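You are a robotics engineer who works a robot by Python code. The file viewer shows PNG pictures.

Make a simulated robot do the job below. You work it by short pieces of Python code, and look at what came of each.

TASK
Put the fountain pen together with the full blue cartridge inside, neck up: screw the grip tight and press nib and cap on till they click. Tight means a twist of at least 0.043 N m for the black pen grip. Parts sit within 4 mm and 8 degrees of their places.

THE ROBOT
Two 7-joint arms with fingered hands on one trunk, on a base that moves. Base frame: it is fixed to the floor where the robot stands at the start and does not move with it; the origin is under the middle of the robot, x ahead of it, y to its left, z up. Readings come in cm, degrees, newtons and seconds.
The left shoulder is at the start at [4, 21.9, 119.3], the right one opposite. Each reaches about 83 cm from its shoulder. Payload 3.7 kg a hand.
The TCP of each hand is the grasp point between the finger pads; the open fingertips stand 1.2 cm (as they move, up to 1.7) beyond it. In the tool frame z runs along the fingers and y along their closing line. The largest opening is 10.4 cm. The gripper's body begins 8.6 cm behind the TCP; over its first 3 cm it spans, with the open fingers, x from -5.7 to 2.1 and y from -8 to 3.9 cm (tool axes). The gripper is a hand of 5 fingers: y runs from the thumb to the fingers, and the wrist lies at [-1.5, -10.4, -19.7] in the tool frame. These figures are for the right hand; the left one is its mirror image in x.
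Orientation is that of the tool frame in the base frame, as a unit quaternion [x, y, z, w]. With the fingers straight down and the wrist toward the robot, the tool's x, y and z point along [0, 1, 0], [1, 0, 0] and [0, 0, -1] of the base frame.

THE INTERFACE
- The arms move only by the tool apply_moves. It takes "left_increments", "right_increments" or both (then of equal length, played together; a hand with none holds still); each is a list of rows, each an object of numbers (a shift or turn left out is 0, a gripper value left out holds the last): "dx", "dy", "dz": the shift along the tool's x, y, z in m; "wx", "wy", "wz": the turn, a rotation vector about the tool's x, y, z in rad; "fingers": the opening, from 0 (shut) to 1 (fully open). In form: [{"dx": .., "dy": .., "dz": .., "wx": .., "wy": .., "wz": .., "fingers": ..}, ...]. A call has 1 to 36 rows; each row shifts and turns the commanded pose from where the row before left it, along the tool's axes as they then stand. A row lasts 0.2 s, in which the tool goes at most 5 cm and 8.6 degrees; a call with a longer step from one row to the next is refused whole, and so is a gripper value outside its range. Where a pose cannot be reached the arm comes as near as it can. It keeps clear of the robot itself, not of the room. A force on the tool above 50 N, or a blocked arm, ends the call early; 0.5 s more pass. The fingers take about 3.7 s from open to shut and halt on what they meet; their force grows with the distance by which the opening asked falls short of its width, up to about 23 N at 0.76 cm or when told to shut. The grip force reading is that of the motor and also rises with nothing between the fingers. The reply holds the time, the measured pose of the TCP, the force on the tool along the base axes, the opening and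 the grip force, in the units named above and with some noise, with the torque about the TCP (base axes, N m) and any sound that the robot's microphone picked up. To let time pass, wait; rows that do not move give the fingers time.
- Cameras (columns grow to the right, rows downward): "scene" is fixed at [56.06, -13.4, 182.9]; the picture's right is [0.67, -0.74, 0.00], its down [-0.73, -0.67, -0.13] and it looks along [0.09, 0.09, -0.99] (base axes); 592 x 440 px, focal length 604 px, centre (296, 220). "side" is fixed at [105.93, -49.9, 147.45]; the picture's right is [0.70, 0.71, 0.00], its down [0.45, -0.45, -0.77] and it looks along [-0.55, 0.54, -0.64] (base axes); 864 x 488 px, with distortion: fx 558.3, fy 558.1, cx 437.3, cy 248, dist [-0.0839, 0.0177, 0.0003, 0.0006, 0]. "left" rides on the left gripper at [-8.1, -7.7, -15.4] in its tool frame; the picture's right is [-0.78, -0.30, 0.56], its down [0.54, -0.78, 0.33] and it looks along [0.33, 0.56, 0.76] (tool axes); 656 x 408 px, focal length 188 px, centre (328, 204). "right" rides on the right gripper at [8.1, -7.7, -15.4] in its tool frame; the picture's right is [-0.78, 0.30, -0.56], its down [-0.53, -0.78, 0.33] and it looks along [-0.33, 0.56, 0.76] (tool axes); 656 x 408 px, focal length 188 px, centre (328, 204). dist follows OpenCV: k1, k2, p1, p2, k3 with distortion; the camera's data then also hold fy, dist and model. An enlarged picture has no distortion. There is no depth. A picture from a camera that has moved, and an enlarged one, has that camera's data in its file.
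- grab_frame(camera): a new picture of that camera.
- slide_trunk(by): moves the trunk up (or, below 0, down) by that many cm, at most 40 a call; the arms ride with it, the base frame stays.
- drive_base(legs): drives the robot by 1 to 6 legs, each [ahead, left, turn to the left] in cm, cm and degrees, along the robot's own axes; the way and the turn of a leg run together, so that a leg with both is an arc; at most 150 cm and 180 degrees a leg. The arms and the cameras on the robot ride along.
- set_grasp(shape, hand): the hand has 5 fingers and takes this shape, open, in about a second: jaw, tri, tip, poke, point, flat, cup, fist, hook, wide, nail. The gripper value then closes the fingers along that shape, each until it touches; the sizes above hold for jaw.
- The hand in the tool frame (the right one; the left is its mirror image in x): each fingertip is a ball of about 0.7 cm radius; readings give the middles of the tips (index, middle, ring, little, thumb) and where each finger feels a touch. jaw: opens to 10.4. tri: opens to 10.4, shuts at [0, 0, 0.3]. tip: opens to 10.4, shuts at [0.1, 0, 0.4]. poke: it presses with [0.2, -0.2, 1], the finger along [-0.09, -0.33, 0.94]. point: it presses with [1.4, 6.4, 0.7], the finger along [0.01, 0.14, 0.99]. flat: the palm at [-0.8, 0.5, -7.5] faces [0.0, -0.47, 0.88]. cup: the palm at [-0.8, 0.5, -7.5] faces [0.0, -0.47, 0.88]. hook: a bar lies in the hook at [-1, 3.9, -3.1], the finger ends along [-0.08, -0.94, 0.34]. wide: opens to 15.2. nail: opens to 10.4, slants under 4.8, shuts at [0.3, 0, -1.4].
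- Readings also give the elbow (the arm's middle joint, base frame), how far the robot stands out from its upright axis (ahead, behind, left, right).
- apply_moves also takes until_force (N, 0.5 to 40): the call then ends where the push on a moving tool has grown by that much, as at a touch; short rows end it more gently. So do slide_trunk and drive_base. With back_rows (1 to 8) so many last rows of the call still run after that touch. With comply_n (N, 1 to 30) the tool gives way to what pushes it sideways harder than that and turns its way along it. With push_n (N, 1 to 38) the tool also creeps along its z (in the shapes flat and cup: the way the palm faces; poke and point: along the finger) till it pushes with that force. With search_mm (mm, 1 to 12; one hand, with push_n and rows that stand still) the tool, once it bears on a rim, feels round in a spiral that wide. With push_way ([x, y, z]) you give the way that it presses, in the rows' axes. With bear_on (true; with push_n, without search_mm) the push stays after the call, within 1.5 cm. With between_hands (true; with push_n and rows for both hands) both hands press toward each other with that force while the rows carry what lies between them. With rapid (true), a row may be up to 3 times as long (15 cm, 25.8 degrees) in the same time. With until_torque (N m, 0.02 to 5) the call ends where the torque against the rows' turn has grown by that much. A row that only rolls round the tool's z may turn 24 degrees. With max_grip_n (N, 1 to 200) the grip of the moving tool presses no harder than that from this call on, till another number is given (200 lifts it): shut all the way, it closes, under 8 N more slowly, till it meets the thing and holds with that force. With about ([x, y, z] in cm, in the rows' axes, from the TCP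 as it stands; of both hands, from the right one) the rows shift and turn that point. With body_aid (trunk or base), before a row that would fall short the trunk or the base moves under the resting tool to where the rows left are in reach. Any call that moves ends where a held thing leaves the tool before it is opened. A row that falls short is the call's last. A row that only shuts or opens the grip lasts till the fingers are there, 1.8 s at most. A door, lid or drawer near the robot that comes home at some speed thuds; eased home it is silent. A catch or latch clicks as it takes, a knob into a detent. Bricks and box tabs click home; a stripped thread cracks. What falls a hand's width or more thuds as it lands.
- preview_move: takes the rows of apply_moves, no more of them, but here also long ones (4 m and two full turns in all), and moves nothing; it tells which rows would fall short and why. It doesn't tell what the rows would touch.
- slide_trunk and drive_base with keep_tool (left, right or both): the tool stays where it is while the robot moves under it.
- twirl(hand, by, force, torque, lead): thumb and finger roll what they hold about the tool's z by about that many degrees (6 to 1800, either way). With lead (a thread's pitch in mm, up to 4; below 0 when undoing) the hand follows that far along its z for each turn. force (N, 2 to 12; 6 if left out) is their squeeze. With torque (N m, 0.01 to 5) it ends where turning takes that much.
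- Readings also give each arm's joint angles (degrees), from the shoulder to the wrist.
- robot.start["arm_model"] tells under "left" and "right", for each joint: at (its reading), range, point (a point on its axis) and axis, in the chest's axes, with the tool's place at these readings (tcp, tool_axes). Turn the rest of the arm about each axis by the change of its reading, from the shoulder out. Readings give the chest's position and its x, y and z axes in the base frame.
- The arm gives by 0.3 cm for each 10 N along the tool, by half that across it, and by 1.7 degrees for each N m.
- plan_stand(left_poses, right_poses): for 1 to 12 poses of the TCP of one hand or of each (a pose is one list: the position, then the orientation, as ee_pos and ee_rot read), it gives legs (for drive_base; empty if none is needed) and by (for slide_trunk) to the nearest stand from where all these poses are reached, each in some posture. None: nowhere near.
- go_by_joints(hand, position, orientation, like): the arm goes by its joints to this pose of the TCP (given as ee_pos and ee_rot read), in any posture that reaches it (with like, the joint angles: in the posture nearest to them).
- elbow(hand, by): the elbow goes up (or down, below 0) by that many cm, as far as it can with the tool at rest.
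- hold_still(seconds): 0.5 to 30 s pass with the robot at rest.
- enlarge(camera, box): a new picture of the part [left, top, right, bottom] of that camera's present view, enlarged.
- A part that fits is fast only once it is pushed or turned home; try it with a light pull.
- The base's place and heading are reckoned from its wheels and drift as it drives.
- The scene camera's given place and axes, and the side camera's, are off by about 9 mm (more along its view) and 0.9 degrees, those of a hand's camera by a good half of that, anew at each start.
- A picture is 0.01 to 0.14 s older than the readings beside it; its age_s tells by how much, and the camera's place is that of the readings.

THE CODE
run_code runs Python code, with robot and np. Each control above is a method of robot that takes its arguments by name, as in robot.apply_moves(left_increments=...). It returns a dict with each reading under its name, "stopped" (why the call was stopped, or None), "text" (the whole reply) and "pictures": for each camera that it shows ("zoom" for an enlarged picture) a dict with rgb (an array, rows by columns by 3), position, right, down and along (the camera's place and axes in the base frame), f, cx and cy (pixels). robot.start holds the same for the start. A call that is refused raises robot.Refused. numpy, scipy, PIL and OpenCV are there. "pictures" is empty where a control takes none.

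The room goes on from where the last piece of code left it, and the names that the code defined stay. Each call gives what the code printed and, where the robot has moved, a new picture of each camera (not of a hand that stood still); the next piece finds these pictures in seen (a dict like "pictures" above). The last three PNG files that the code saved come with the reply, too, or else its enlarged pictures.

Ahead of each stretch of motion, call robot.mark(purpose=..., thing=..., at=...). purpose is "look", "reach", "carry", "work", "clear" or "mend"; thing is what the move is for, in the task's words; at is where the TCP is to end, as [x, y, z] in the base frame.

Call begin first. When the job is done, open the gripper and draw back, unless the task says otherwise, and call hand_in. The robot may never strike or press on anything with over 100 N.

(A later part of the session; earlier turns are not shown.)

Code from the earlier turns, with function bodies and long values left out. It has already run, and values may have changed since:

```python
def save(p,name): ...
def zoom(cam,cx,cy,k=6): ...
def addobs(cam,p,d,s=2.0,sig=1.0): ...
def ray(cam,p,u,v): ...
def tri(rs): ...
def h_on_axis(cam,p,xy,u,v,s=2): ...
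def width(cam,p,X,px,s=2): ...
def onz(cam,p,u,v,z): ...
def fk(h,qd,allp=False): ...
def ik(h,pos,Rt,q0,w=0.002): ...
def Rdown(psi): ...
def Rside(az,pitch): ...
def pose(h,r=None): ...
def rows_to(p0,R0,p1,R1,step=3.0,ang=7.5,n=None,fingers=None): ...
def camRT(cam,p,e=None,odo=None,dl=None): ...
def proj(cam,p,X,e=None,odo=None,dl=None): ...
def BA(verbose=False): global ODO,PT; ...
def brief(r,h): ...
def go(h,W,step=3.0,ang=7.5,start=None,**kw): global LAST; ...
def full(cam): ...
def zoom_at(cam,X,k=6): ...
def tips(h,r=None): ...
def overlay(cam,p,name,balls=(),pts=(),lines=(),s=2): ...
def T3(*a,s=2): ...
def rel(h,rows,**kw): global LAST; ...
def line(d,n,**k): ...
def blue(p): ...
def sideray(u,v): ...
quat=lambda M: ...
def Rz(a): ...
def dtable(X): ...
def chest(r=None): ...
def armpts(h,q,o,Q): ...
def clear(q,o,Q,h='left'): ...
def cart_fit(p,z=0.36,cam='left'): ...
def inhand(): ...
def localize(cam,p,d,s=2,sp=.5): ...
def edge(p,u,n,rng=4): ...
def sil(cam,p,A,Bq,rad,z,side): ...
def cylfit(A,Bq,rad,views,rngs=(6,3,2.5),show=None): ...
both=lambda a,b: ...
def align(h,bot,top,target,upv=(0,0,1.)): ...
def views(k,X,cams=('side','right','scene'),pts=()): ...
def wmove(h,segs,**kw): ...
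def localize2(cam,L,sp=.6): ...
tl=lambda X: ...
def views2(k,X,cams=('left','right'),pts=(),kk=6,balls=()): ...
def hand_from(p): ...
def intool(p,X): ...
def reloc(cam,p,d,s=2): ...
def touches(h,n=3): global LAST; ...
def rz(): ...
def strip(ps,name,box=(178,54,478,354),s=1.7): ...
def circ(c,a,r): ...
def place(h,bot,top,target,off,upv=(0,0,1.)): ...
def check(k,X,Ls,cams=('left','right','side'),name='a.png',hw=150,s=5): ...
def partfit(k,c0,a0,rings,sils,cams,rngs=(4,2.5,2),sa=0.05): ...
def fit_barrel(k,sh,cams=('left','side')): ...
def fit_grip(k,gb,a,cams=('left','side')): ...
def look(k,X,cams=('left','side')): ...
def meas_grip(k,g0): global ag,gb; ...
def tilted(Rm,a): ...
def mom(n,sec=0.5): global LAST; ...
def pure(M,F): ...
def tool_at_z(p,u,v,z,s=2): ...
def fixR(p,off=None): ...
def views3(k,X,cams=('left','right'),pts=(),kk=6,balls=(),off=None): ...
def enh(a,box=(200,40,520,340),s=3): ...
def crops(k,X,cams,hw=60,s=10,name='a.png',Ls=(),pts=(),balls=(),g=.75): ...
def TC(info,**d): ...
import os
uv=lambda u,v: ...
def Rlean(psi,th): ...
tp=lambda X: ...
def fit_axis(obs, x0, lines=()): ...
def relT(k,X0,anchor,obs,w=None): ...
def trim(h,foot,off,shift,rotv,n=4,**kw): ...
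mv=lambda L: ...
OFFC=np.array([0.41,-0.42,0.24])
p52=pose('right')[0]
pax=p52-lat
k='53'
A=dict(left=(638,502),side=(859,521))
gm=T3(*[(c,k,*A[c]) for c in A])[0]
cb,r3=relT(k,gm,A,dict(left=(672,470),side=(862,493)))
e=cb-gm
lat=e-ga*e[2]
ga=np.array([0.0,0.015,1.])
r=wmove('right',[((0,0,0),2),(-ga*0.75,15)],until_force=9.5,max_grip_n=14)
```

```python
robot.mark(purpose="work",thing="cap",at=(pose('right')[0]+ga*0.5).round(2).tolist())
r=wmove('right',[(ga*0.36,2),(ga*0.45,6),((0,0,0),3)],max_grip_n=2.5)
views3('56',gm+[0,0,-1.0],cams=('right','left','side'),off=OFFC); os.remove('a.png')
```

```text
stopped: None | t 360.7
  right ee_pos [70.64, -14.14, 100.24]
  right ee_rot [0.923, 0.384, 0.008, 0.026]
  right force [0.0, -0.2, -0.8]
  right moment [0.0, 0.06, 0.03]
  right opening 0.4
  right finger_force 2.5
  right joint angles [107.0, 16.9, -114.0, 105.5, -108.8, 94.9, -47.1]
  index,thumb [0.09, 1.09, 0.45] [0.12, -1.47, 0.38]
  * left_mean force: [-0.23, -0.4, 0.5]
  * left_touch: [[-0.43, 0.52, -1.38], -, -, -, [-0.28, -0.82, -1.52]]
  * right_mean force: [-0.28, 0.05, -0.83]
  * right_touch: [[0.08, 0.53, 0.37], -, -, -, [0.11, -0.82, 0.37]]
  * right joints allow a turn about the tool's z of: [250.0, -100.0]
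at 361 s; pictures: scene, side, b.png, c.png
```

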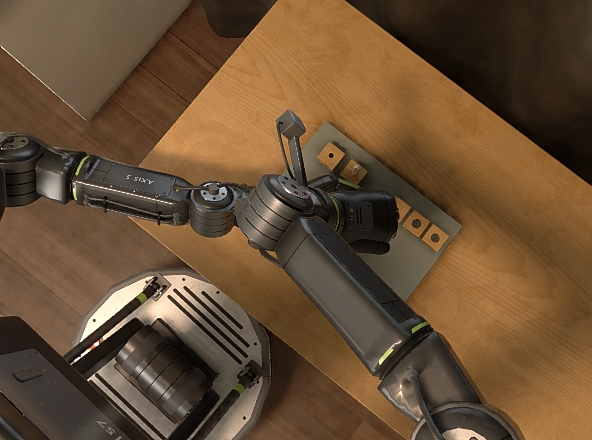

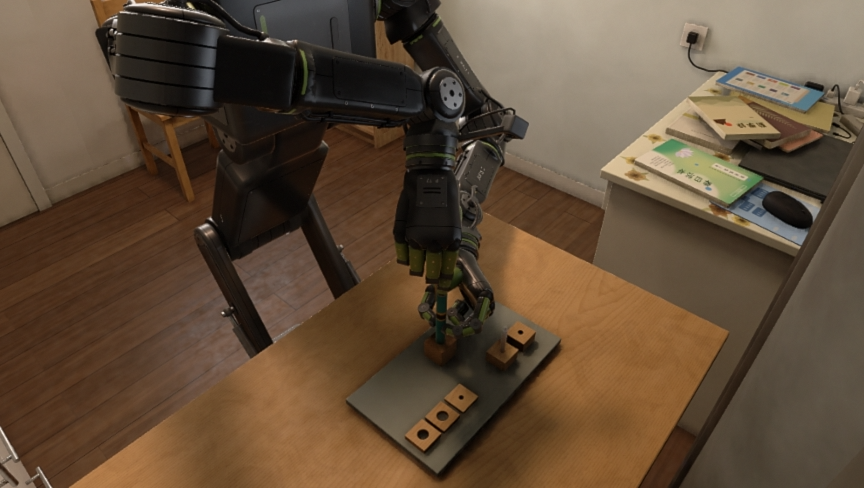

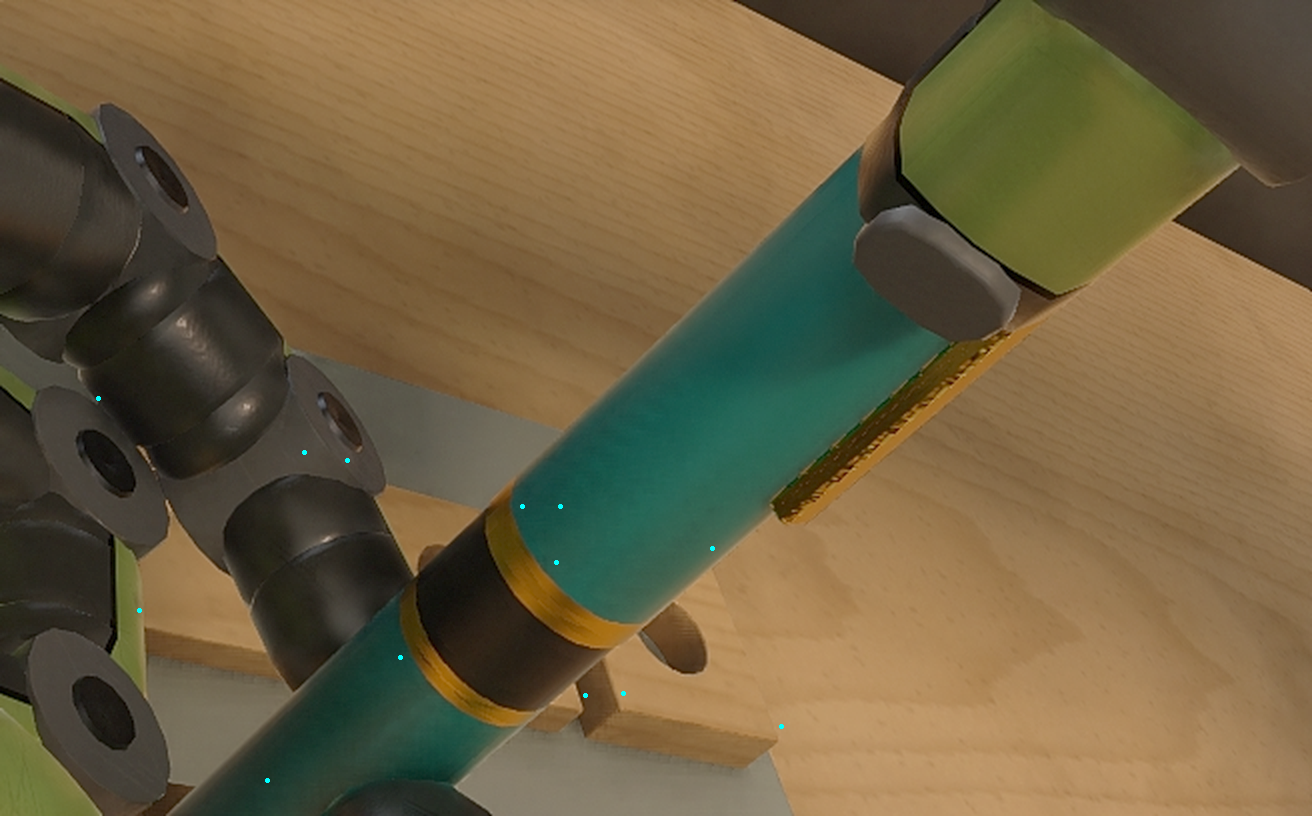

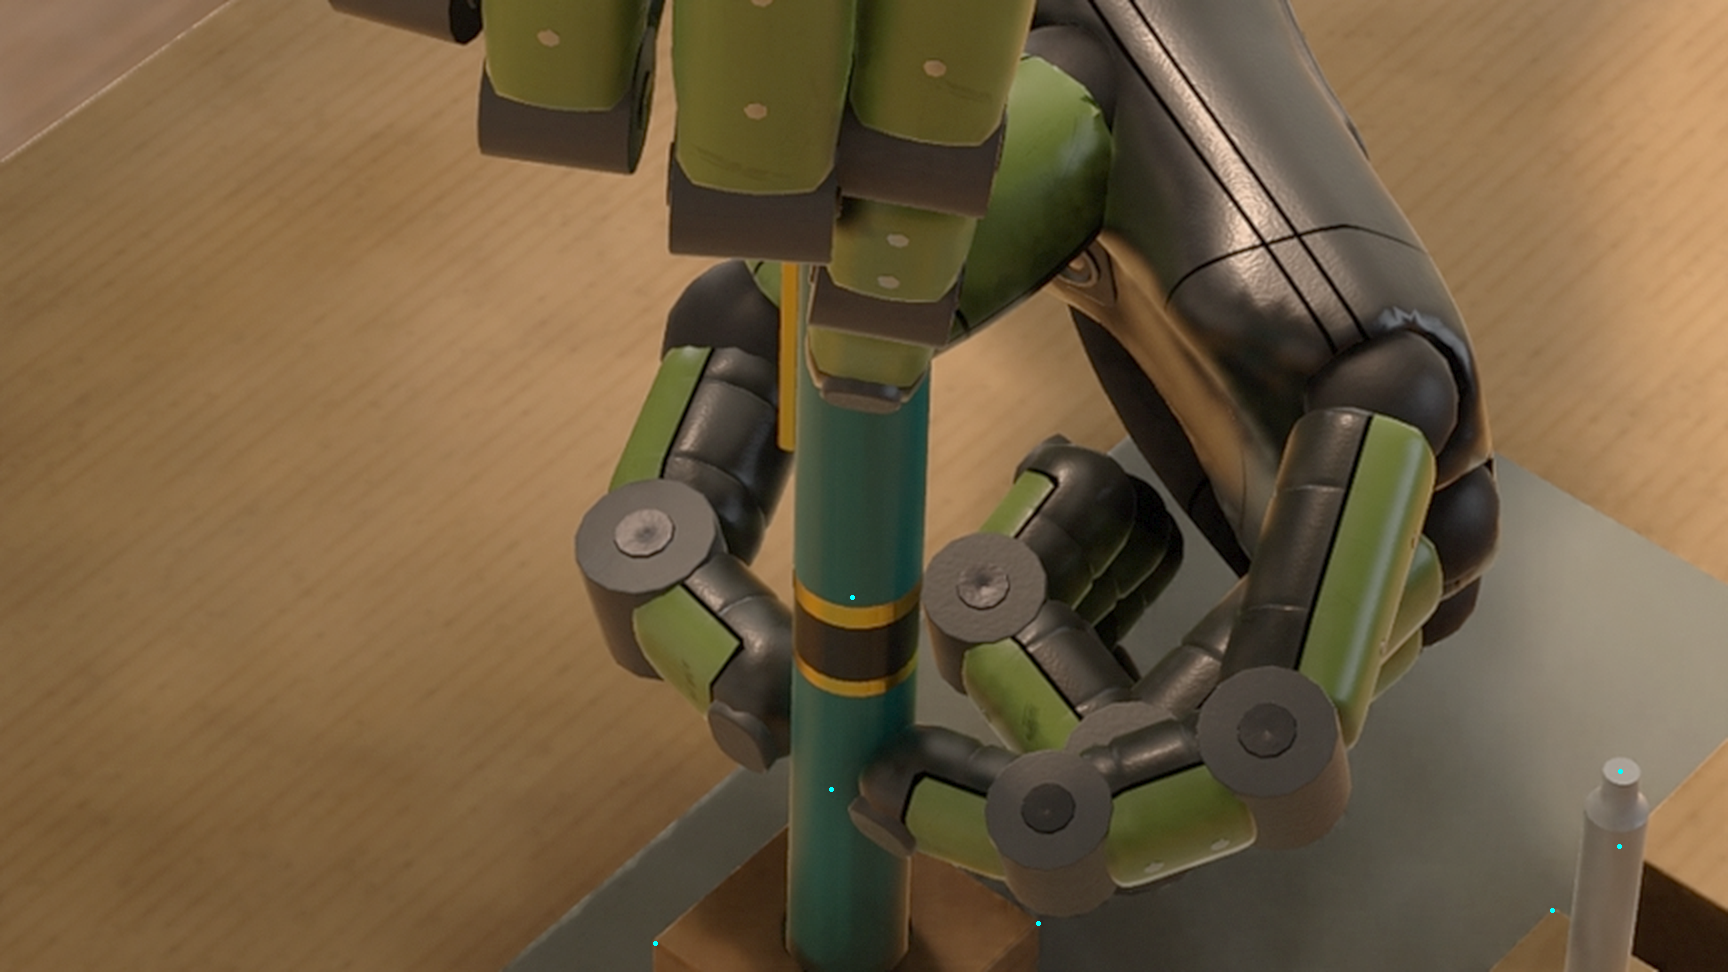

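```python
r=wmove('right',[(ga*0.22,3),((0,0,0),3)])
views3('57',gm+[0,0,-1.0],cams=('left',),off=OFFC)
ok=r['right_mean force'][2]<-0.9 and not r.get('heard'); print('holds',ok)
pr,Rr=pose('right'); pl,Rl=pose('left')
def chain(p,Rm,W):
    rows=[]
    for w in W: rows+=rows_to(p,Rm,w[0],w[1],n=w[3],fingers=w[2]); p,Rm=w[0],w[1]
    return rows
er=np.array([62.,-29,109]); el=np.array([62.,4,102])
rr=[dict(fingers=0.3),dict(),dict(),dict()]+chain(pr,Rr,[(pr+[0,0,4],Rr,None,3),(er,Rdown(-20),0.8,9)])
pl1=pl-Rl[:,2]*3.0+[-0.1,0,0.6]
ll=[dict(fingers=0.25),dict(),dict(),dict()]+chain(pl,Rl,[(pl1,Rl,None,3),(pl1+[-1.8,3.5,3.0],Rl,None,3),(el,Rl,0.8,6)])
print(len(rr),len(ll),robot.preview_move(right_increments=rr,left_increments=ll)['text'][:120])
```

```text
stopped: None | t 362.0
  right ee_pos [70.71, -14.05, 100.4]
  right ee_rot [0.923, 0.384, 0.008, 0.026]
  right force [-0.4, 0.9, -2.7]
  right moment [-0.03, 0.01, 0.0]
  right opening 0.41
  right finger_force 2.4
  right joint angles [107.1, 16.9, -113.9, 105.4, -108.7, 94.9, -47.3]
  index,thumb [0.09, 1.09, 0.45] [0.12, -1.47, 0.38]
  * left_mean force: [0.16, -0.54, 1.84]
  * left_touch: [[-0.43, 0.45, -1.45], -, -, -, [-0.35, -0.79, -1.56]]
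  * right_mean force: [-0.3, -0.18, -2.29]
  * right_touch: [[0.12, 0.55, 0.42], -, -, -, [0.03, -0.76, 0.32]]
  * right joints allow a turn about the tool's z of: [250.0, -100.0]
holds True
16 16 every row is in reach
left fingertips at the last pose, as now bent (base frame): [[62.7, 5.2, 102.6], [61.0, 9.6, 102.6
at 362 s; pictures: scene, side, a.png
```

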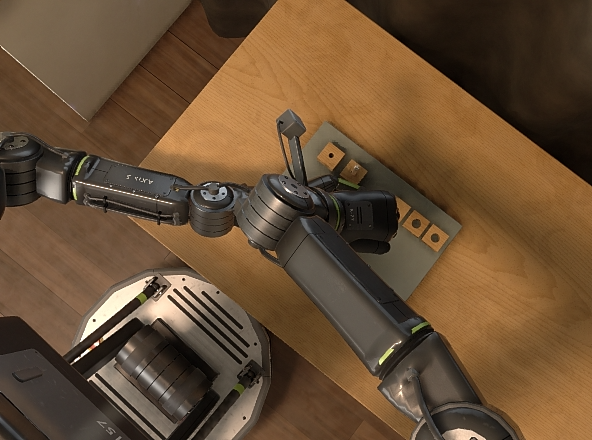

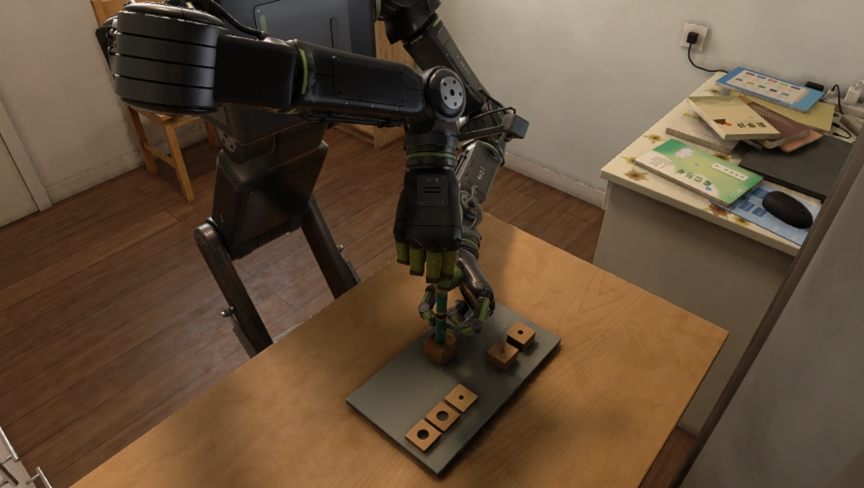

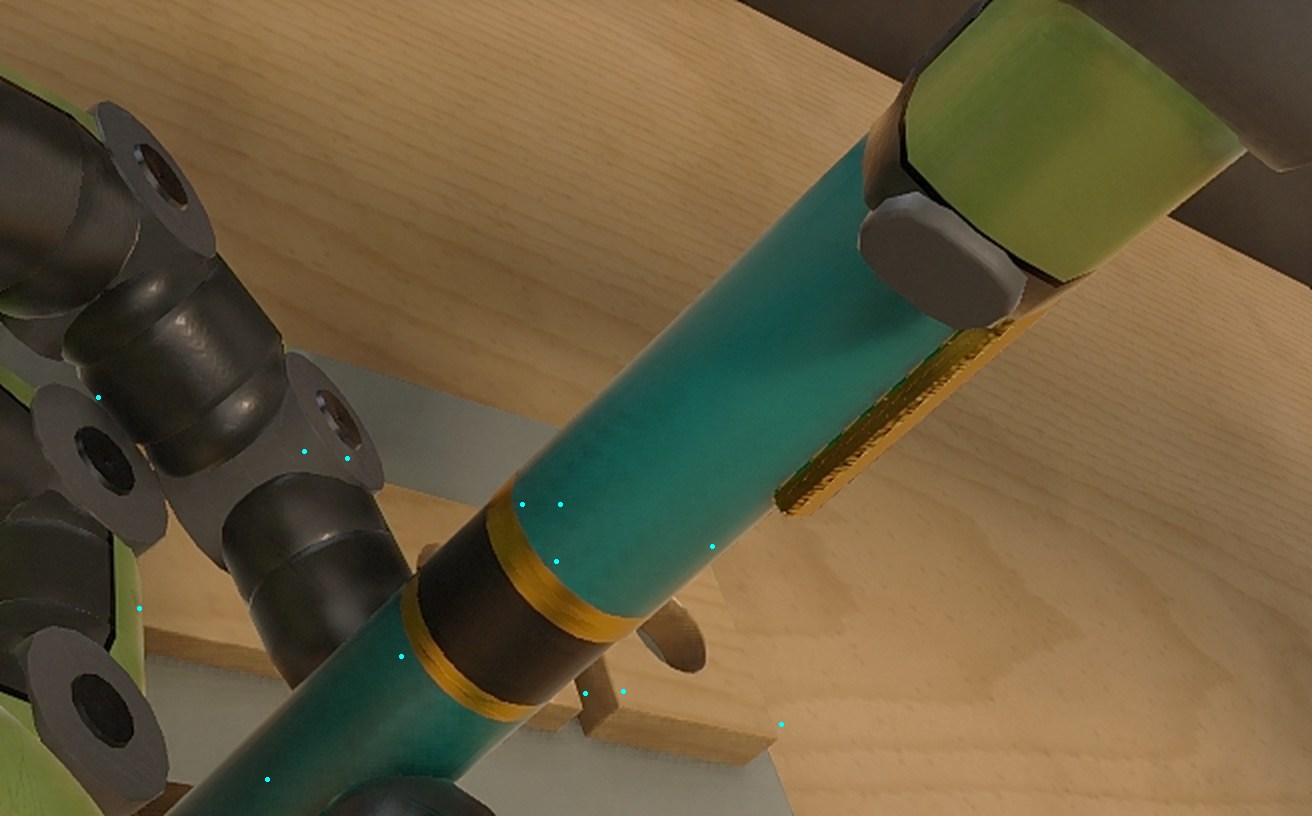

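```python
robot.mark(purpose="clear",thing="fountain pen",at=er.tolist())
rr=[dict(fingers=0.3),dict(),dict()]+rr[4:]
ll=[dict(),dict(fingers=0.25),dict()]+ll[4:]
LAST=robot.apply_moves(right_increments=rr[:3],left_increments=ll[:3]); print(LAST['right_opening'],LAST['left_opening'],LAST['stopped'],LAST.get('heard'),LAST.get('left_touch'),LAST.get('right_touch'))
if LAST['right_opening']>2.2 and LAST['left_opening']>2.0:
    LAST=robot.apply_moves(right_increments=rr[3:],left_increments=ll[3:]); brief(LAST,'right'); print(LAST['left_ee_pos'],LAST['left_opening'])
q=zoom_at('side',np.array([72.,-13.,92.]),4); overlay('side',q,'a.png',pts=list(PT.values()),s=1.6)
q=zoom_at('scene',np.array([74.,-14.,88.]),3); overlay('scene',q,'b.png',pts=list(PT.values()))
```

```text
3.41 2.64 None None None None
stopped: None | t 368.2
  right ee_pos [61.97, -28.93, 108.89]
  right ee_rot [0.82, 0.572, 0.001, 0.002]
  right force [0.0, 0.6, 0.0]
  right moment [0.01, 0.01, 0.02]
  right opening 8.32
  right finger_force 0.0
  right joint angles [124.5, 62.8, -111.4, 137.4, -109.9, 87.5, -85.9]
  index,thumb [-0.01, 4.9, 0.38] [0.03, -4.96, 0.27]
  * left joints allow a turn about the tool's z of: [360.0, -170.0]
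  * right joints allow a turn about the tool's z of: [290.0, -60.0]
[62.14, 3.9, 101.69] 8.31
at 368 s; pictures: scene, right, left, side, a.png, b.png
```

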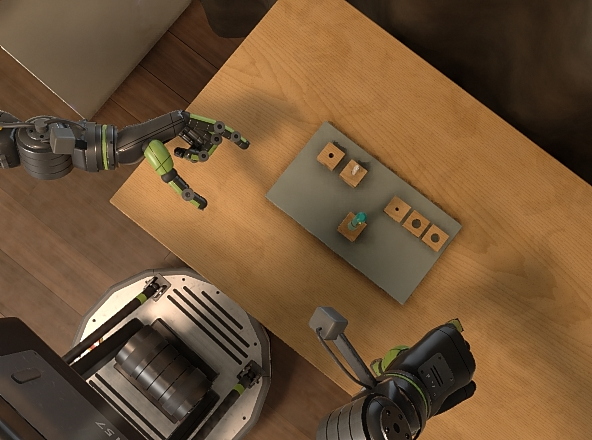

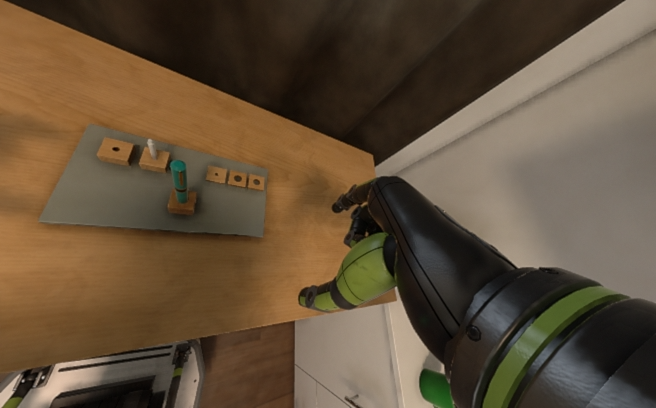

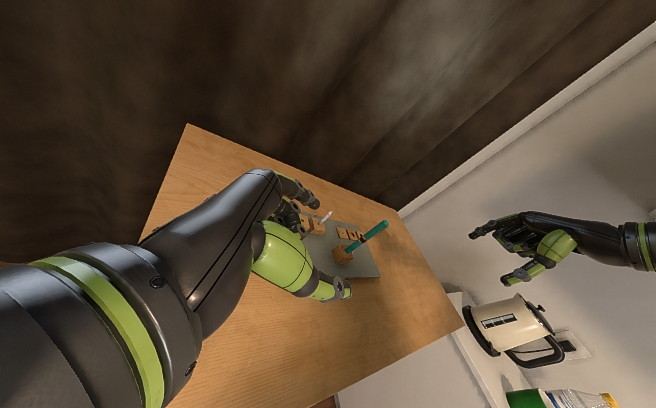

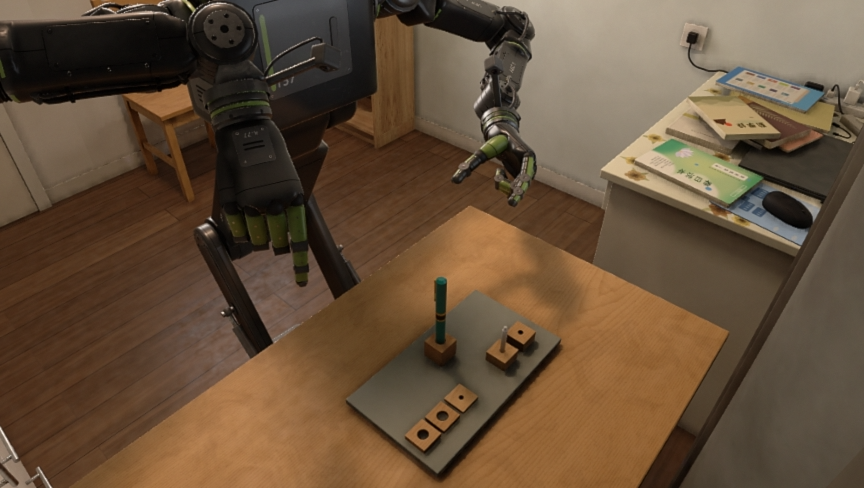

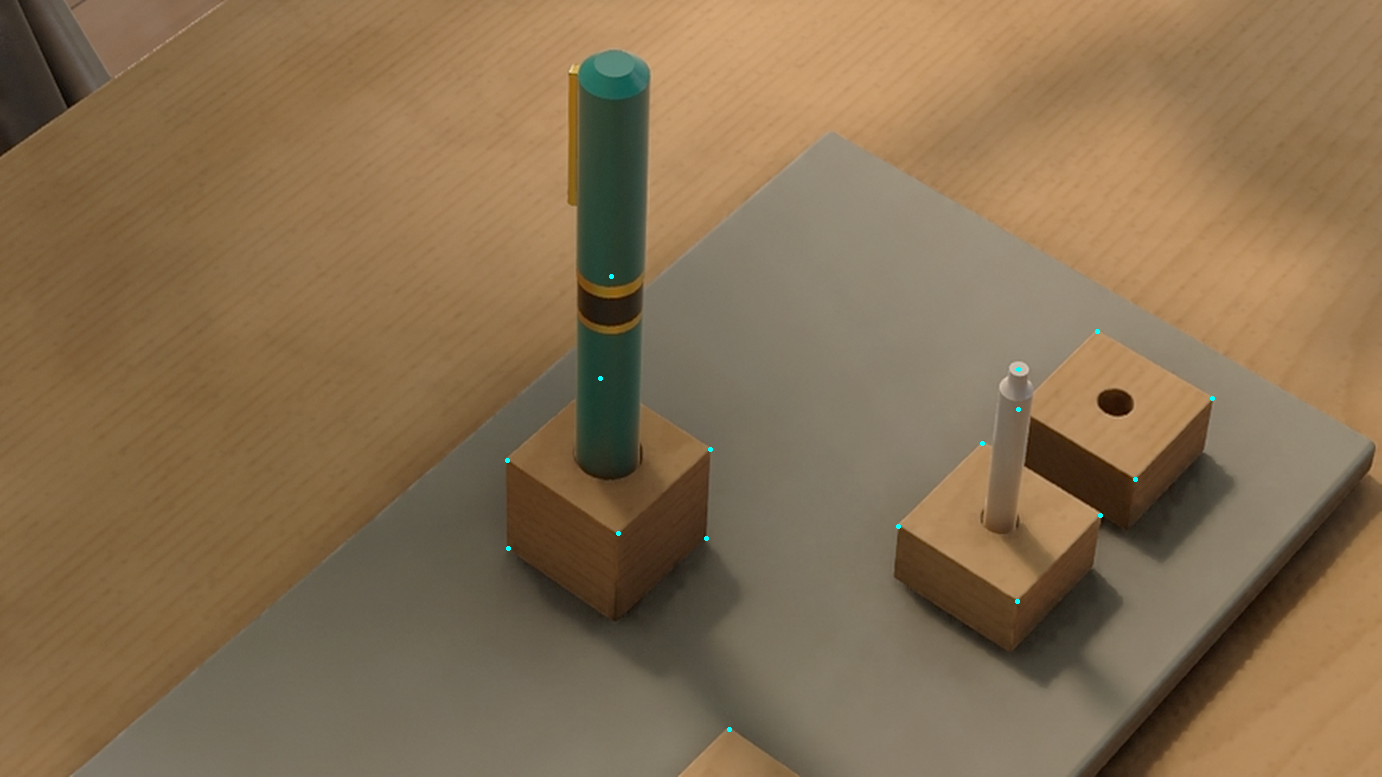

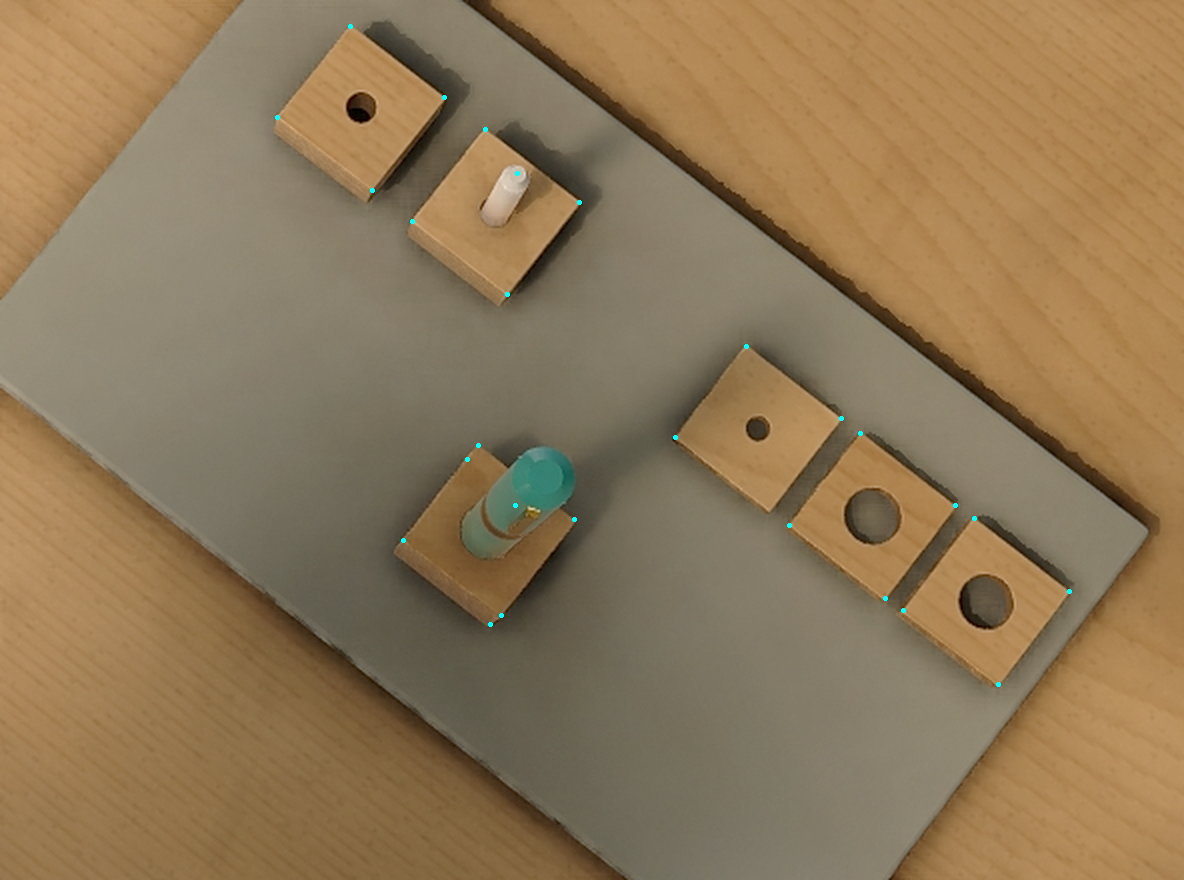

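Request:
hand_in()

```text
Handed in.
```

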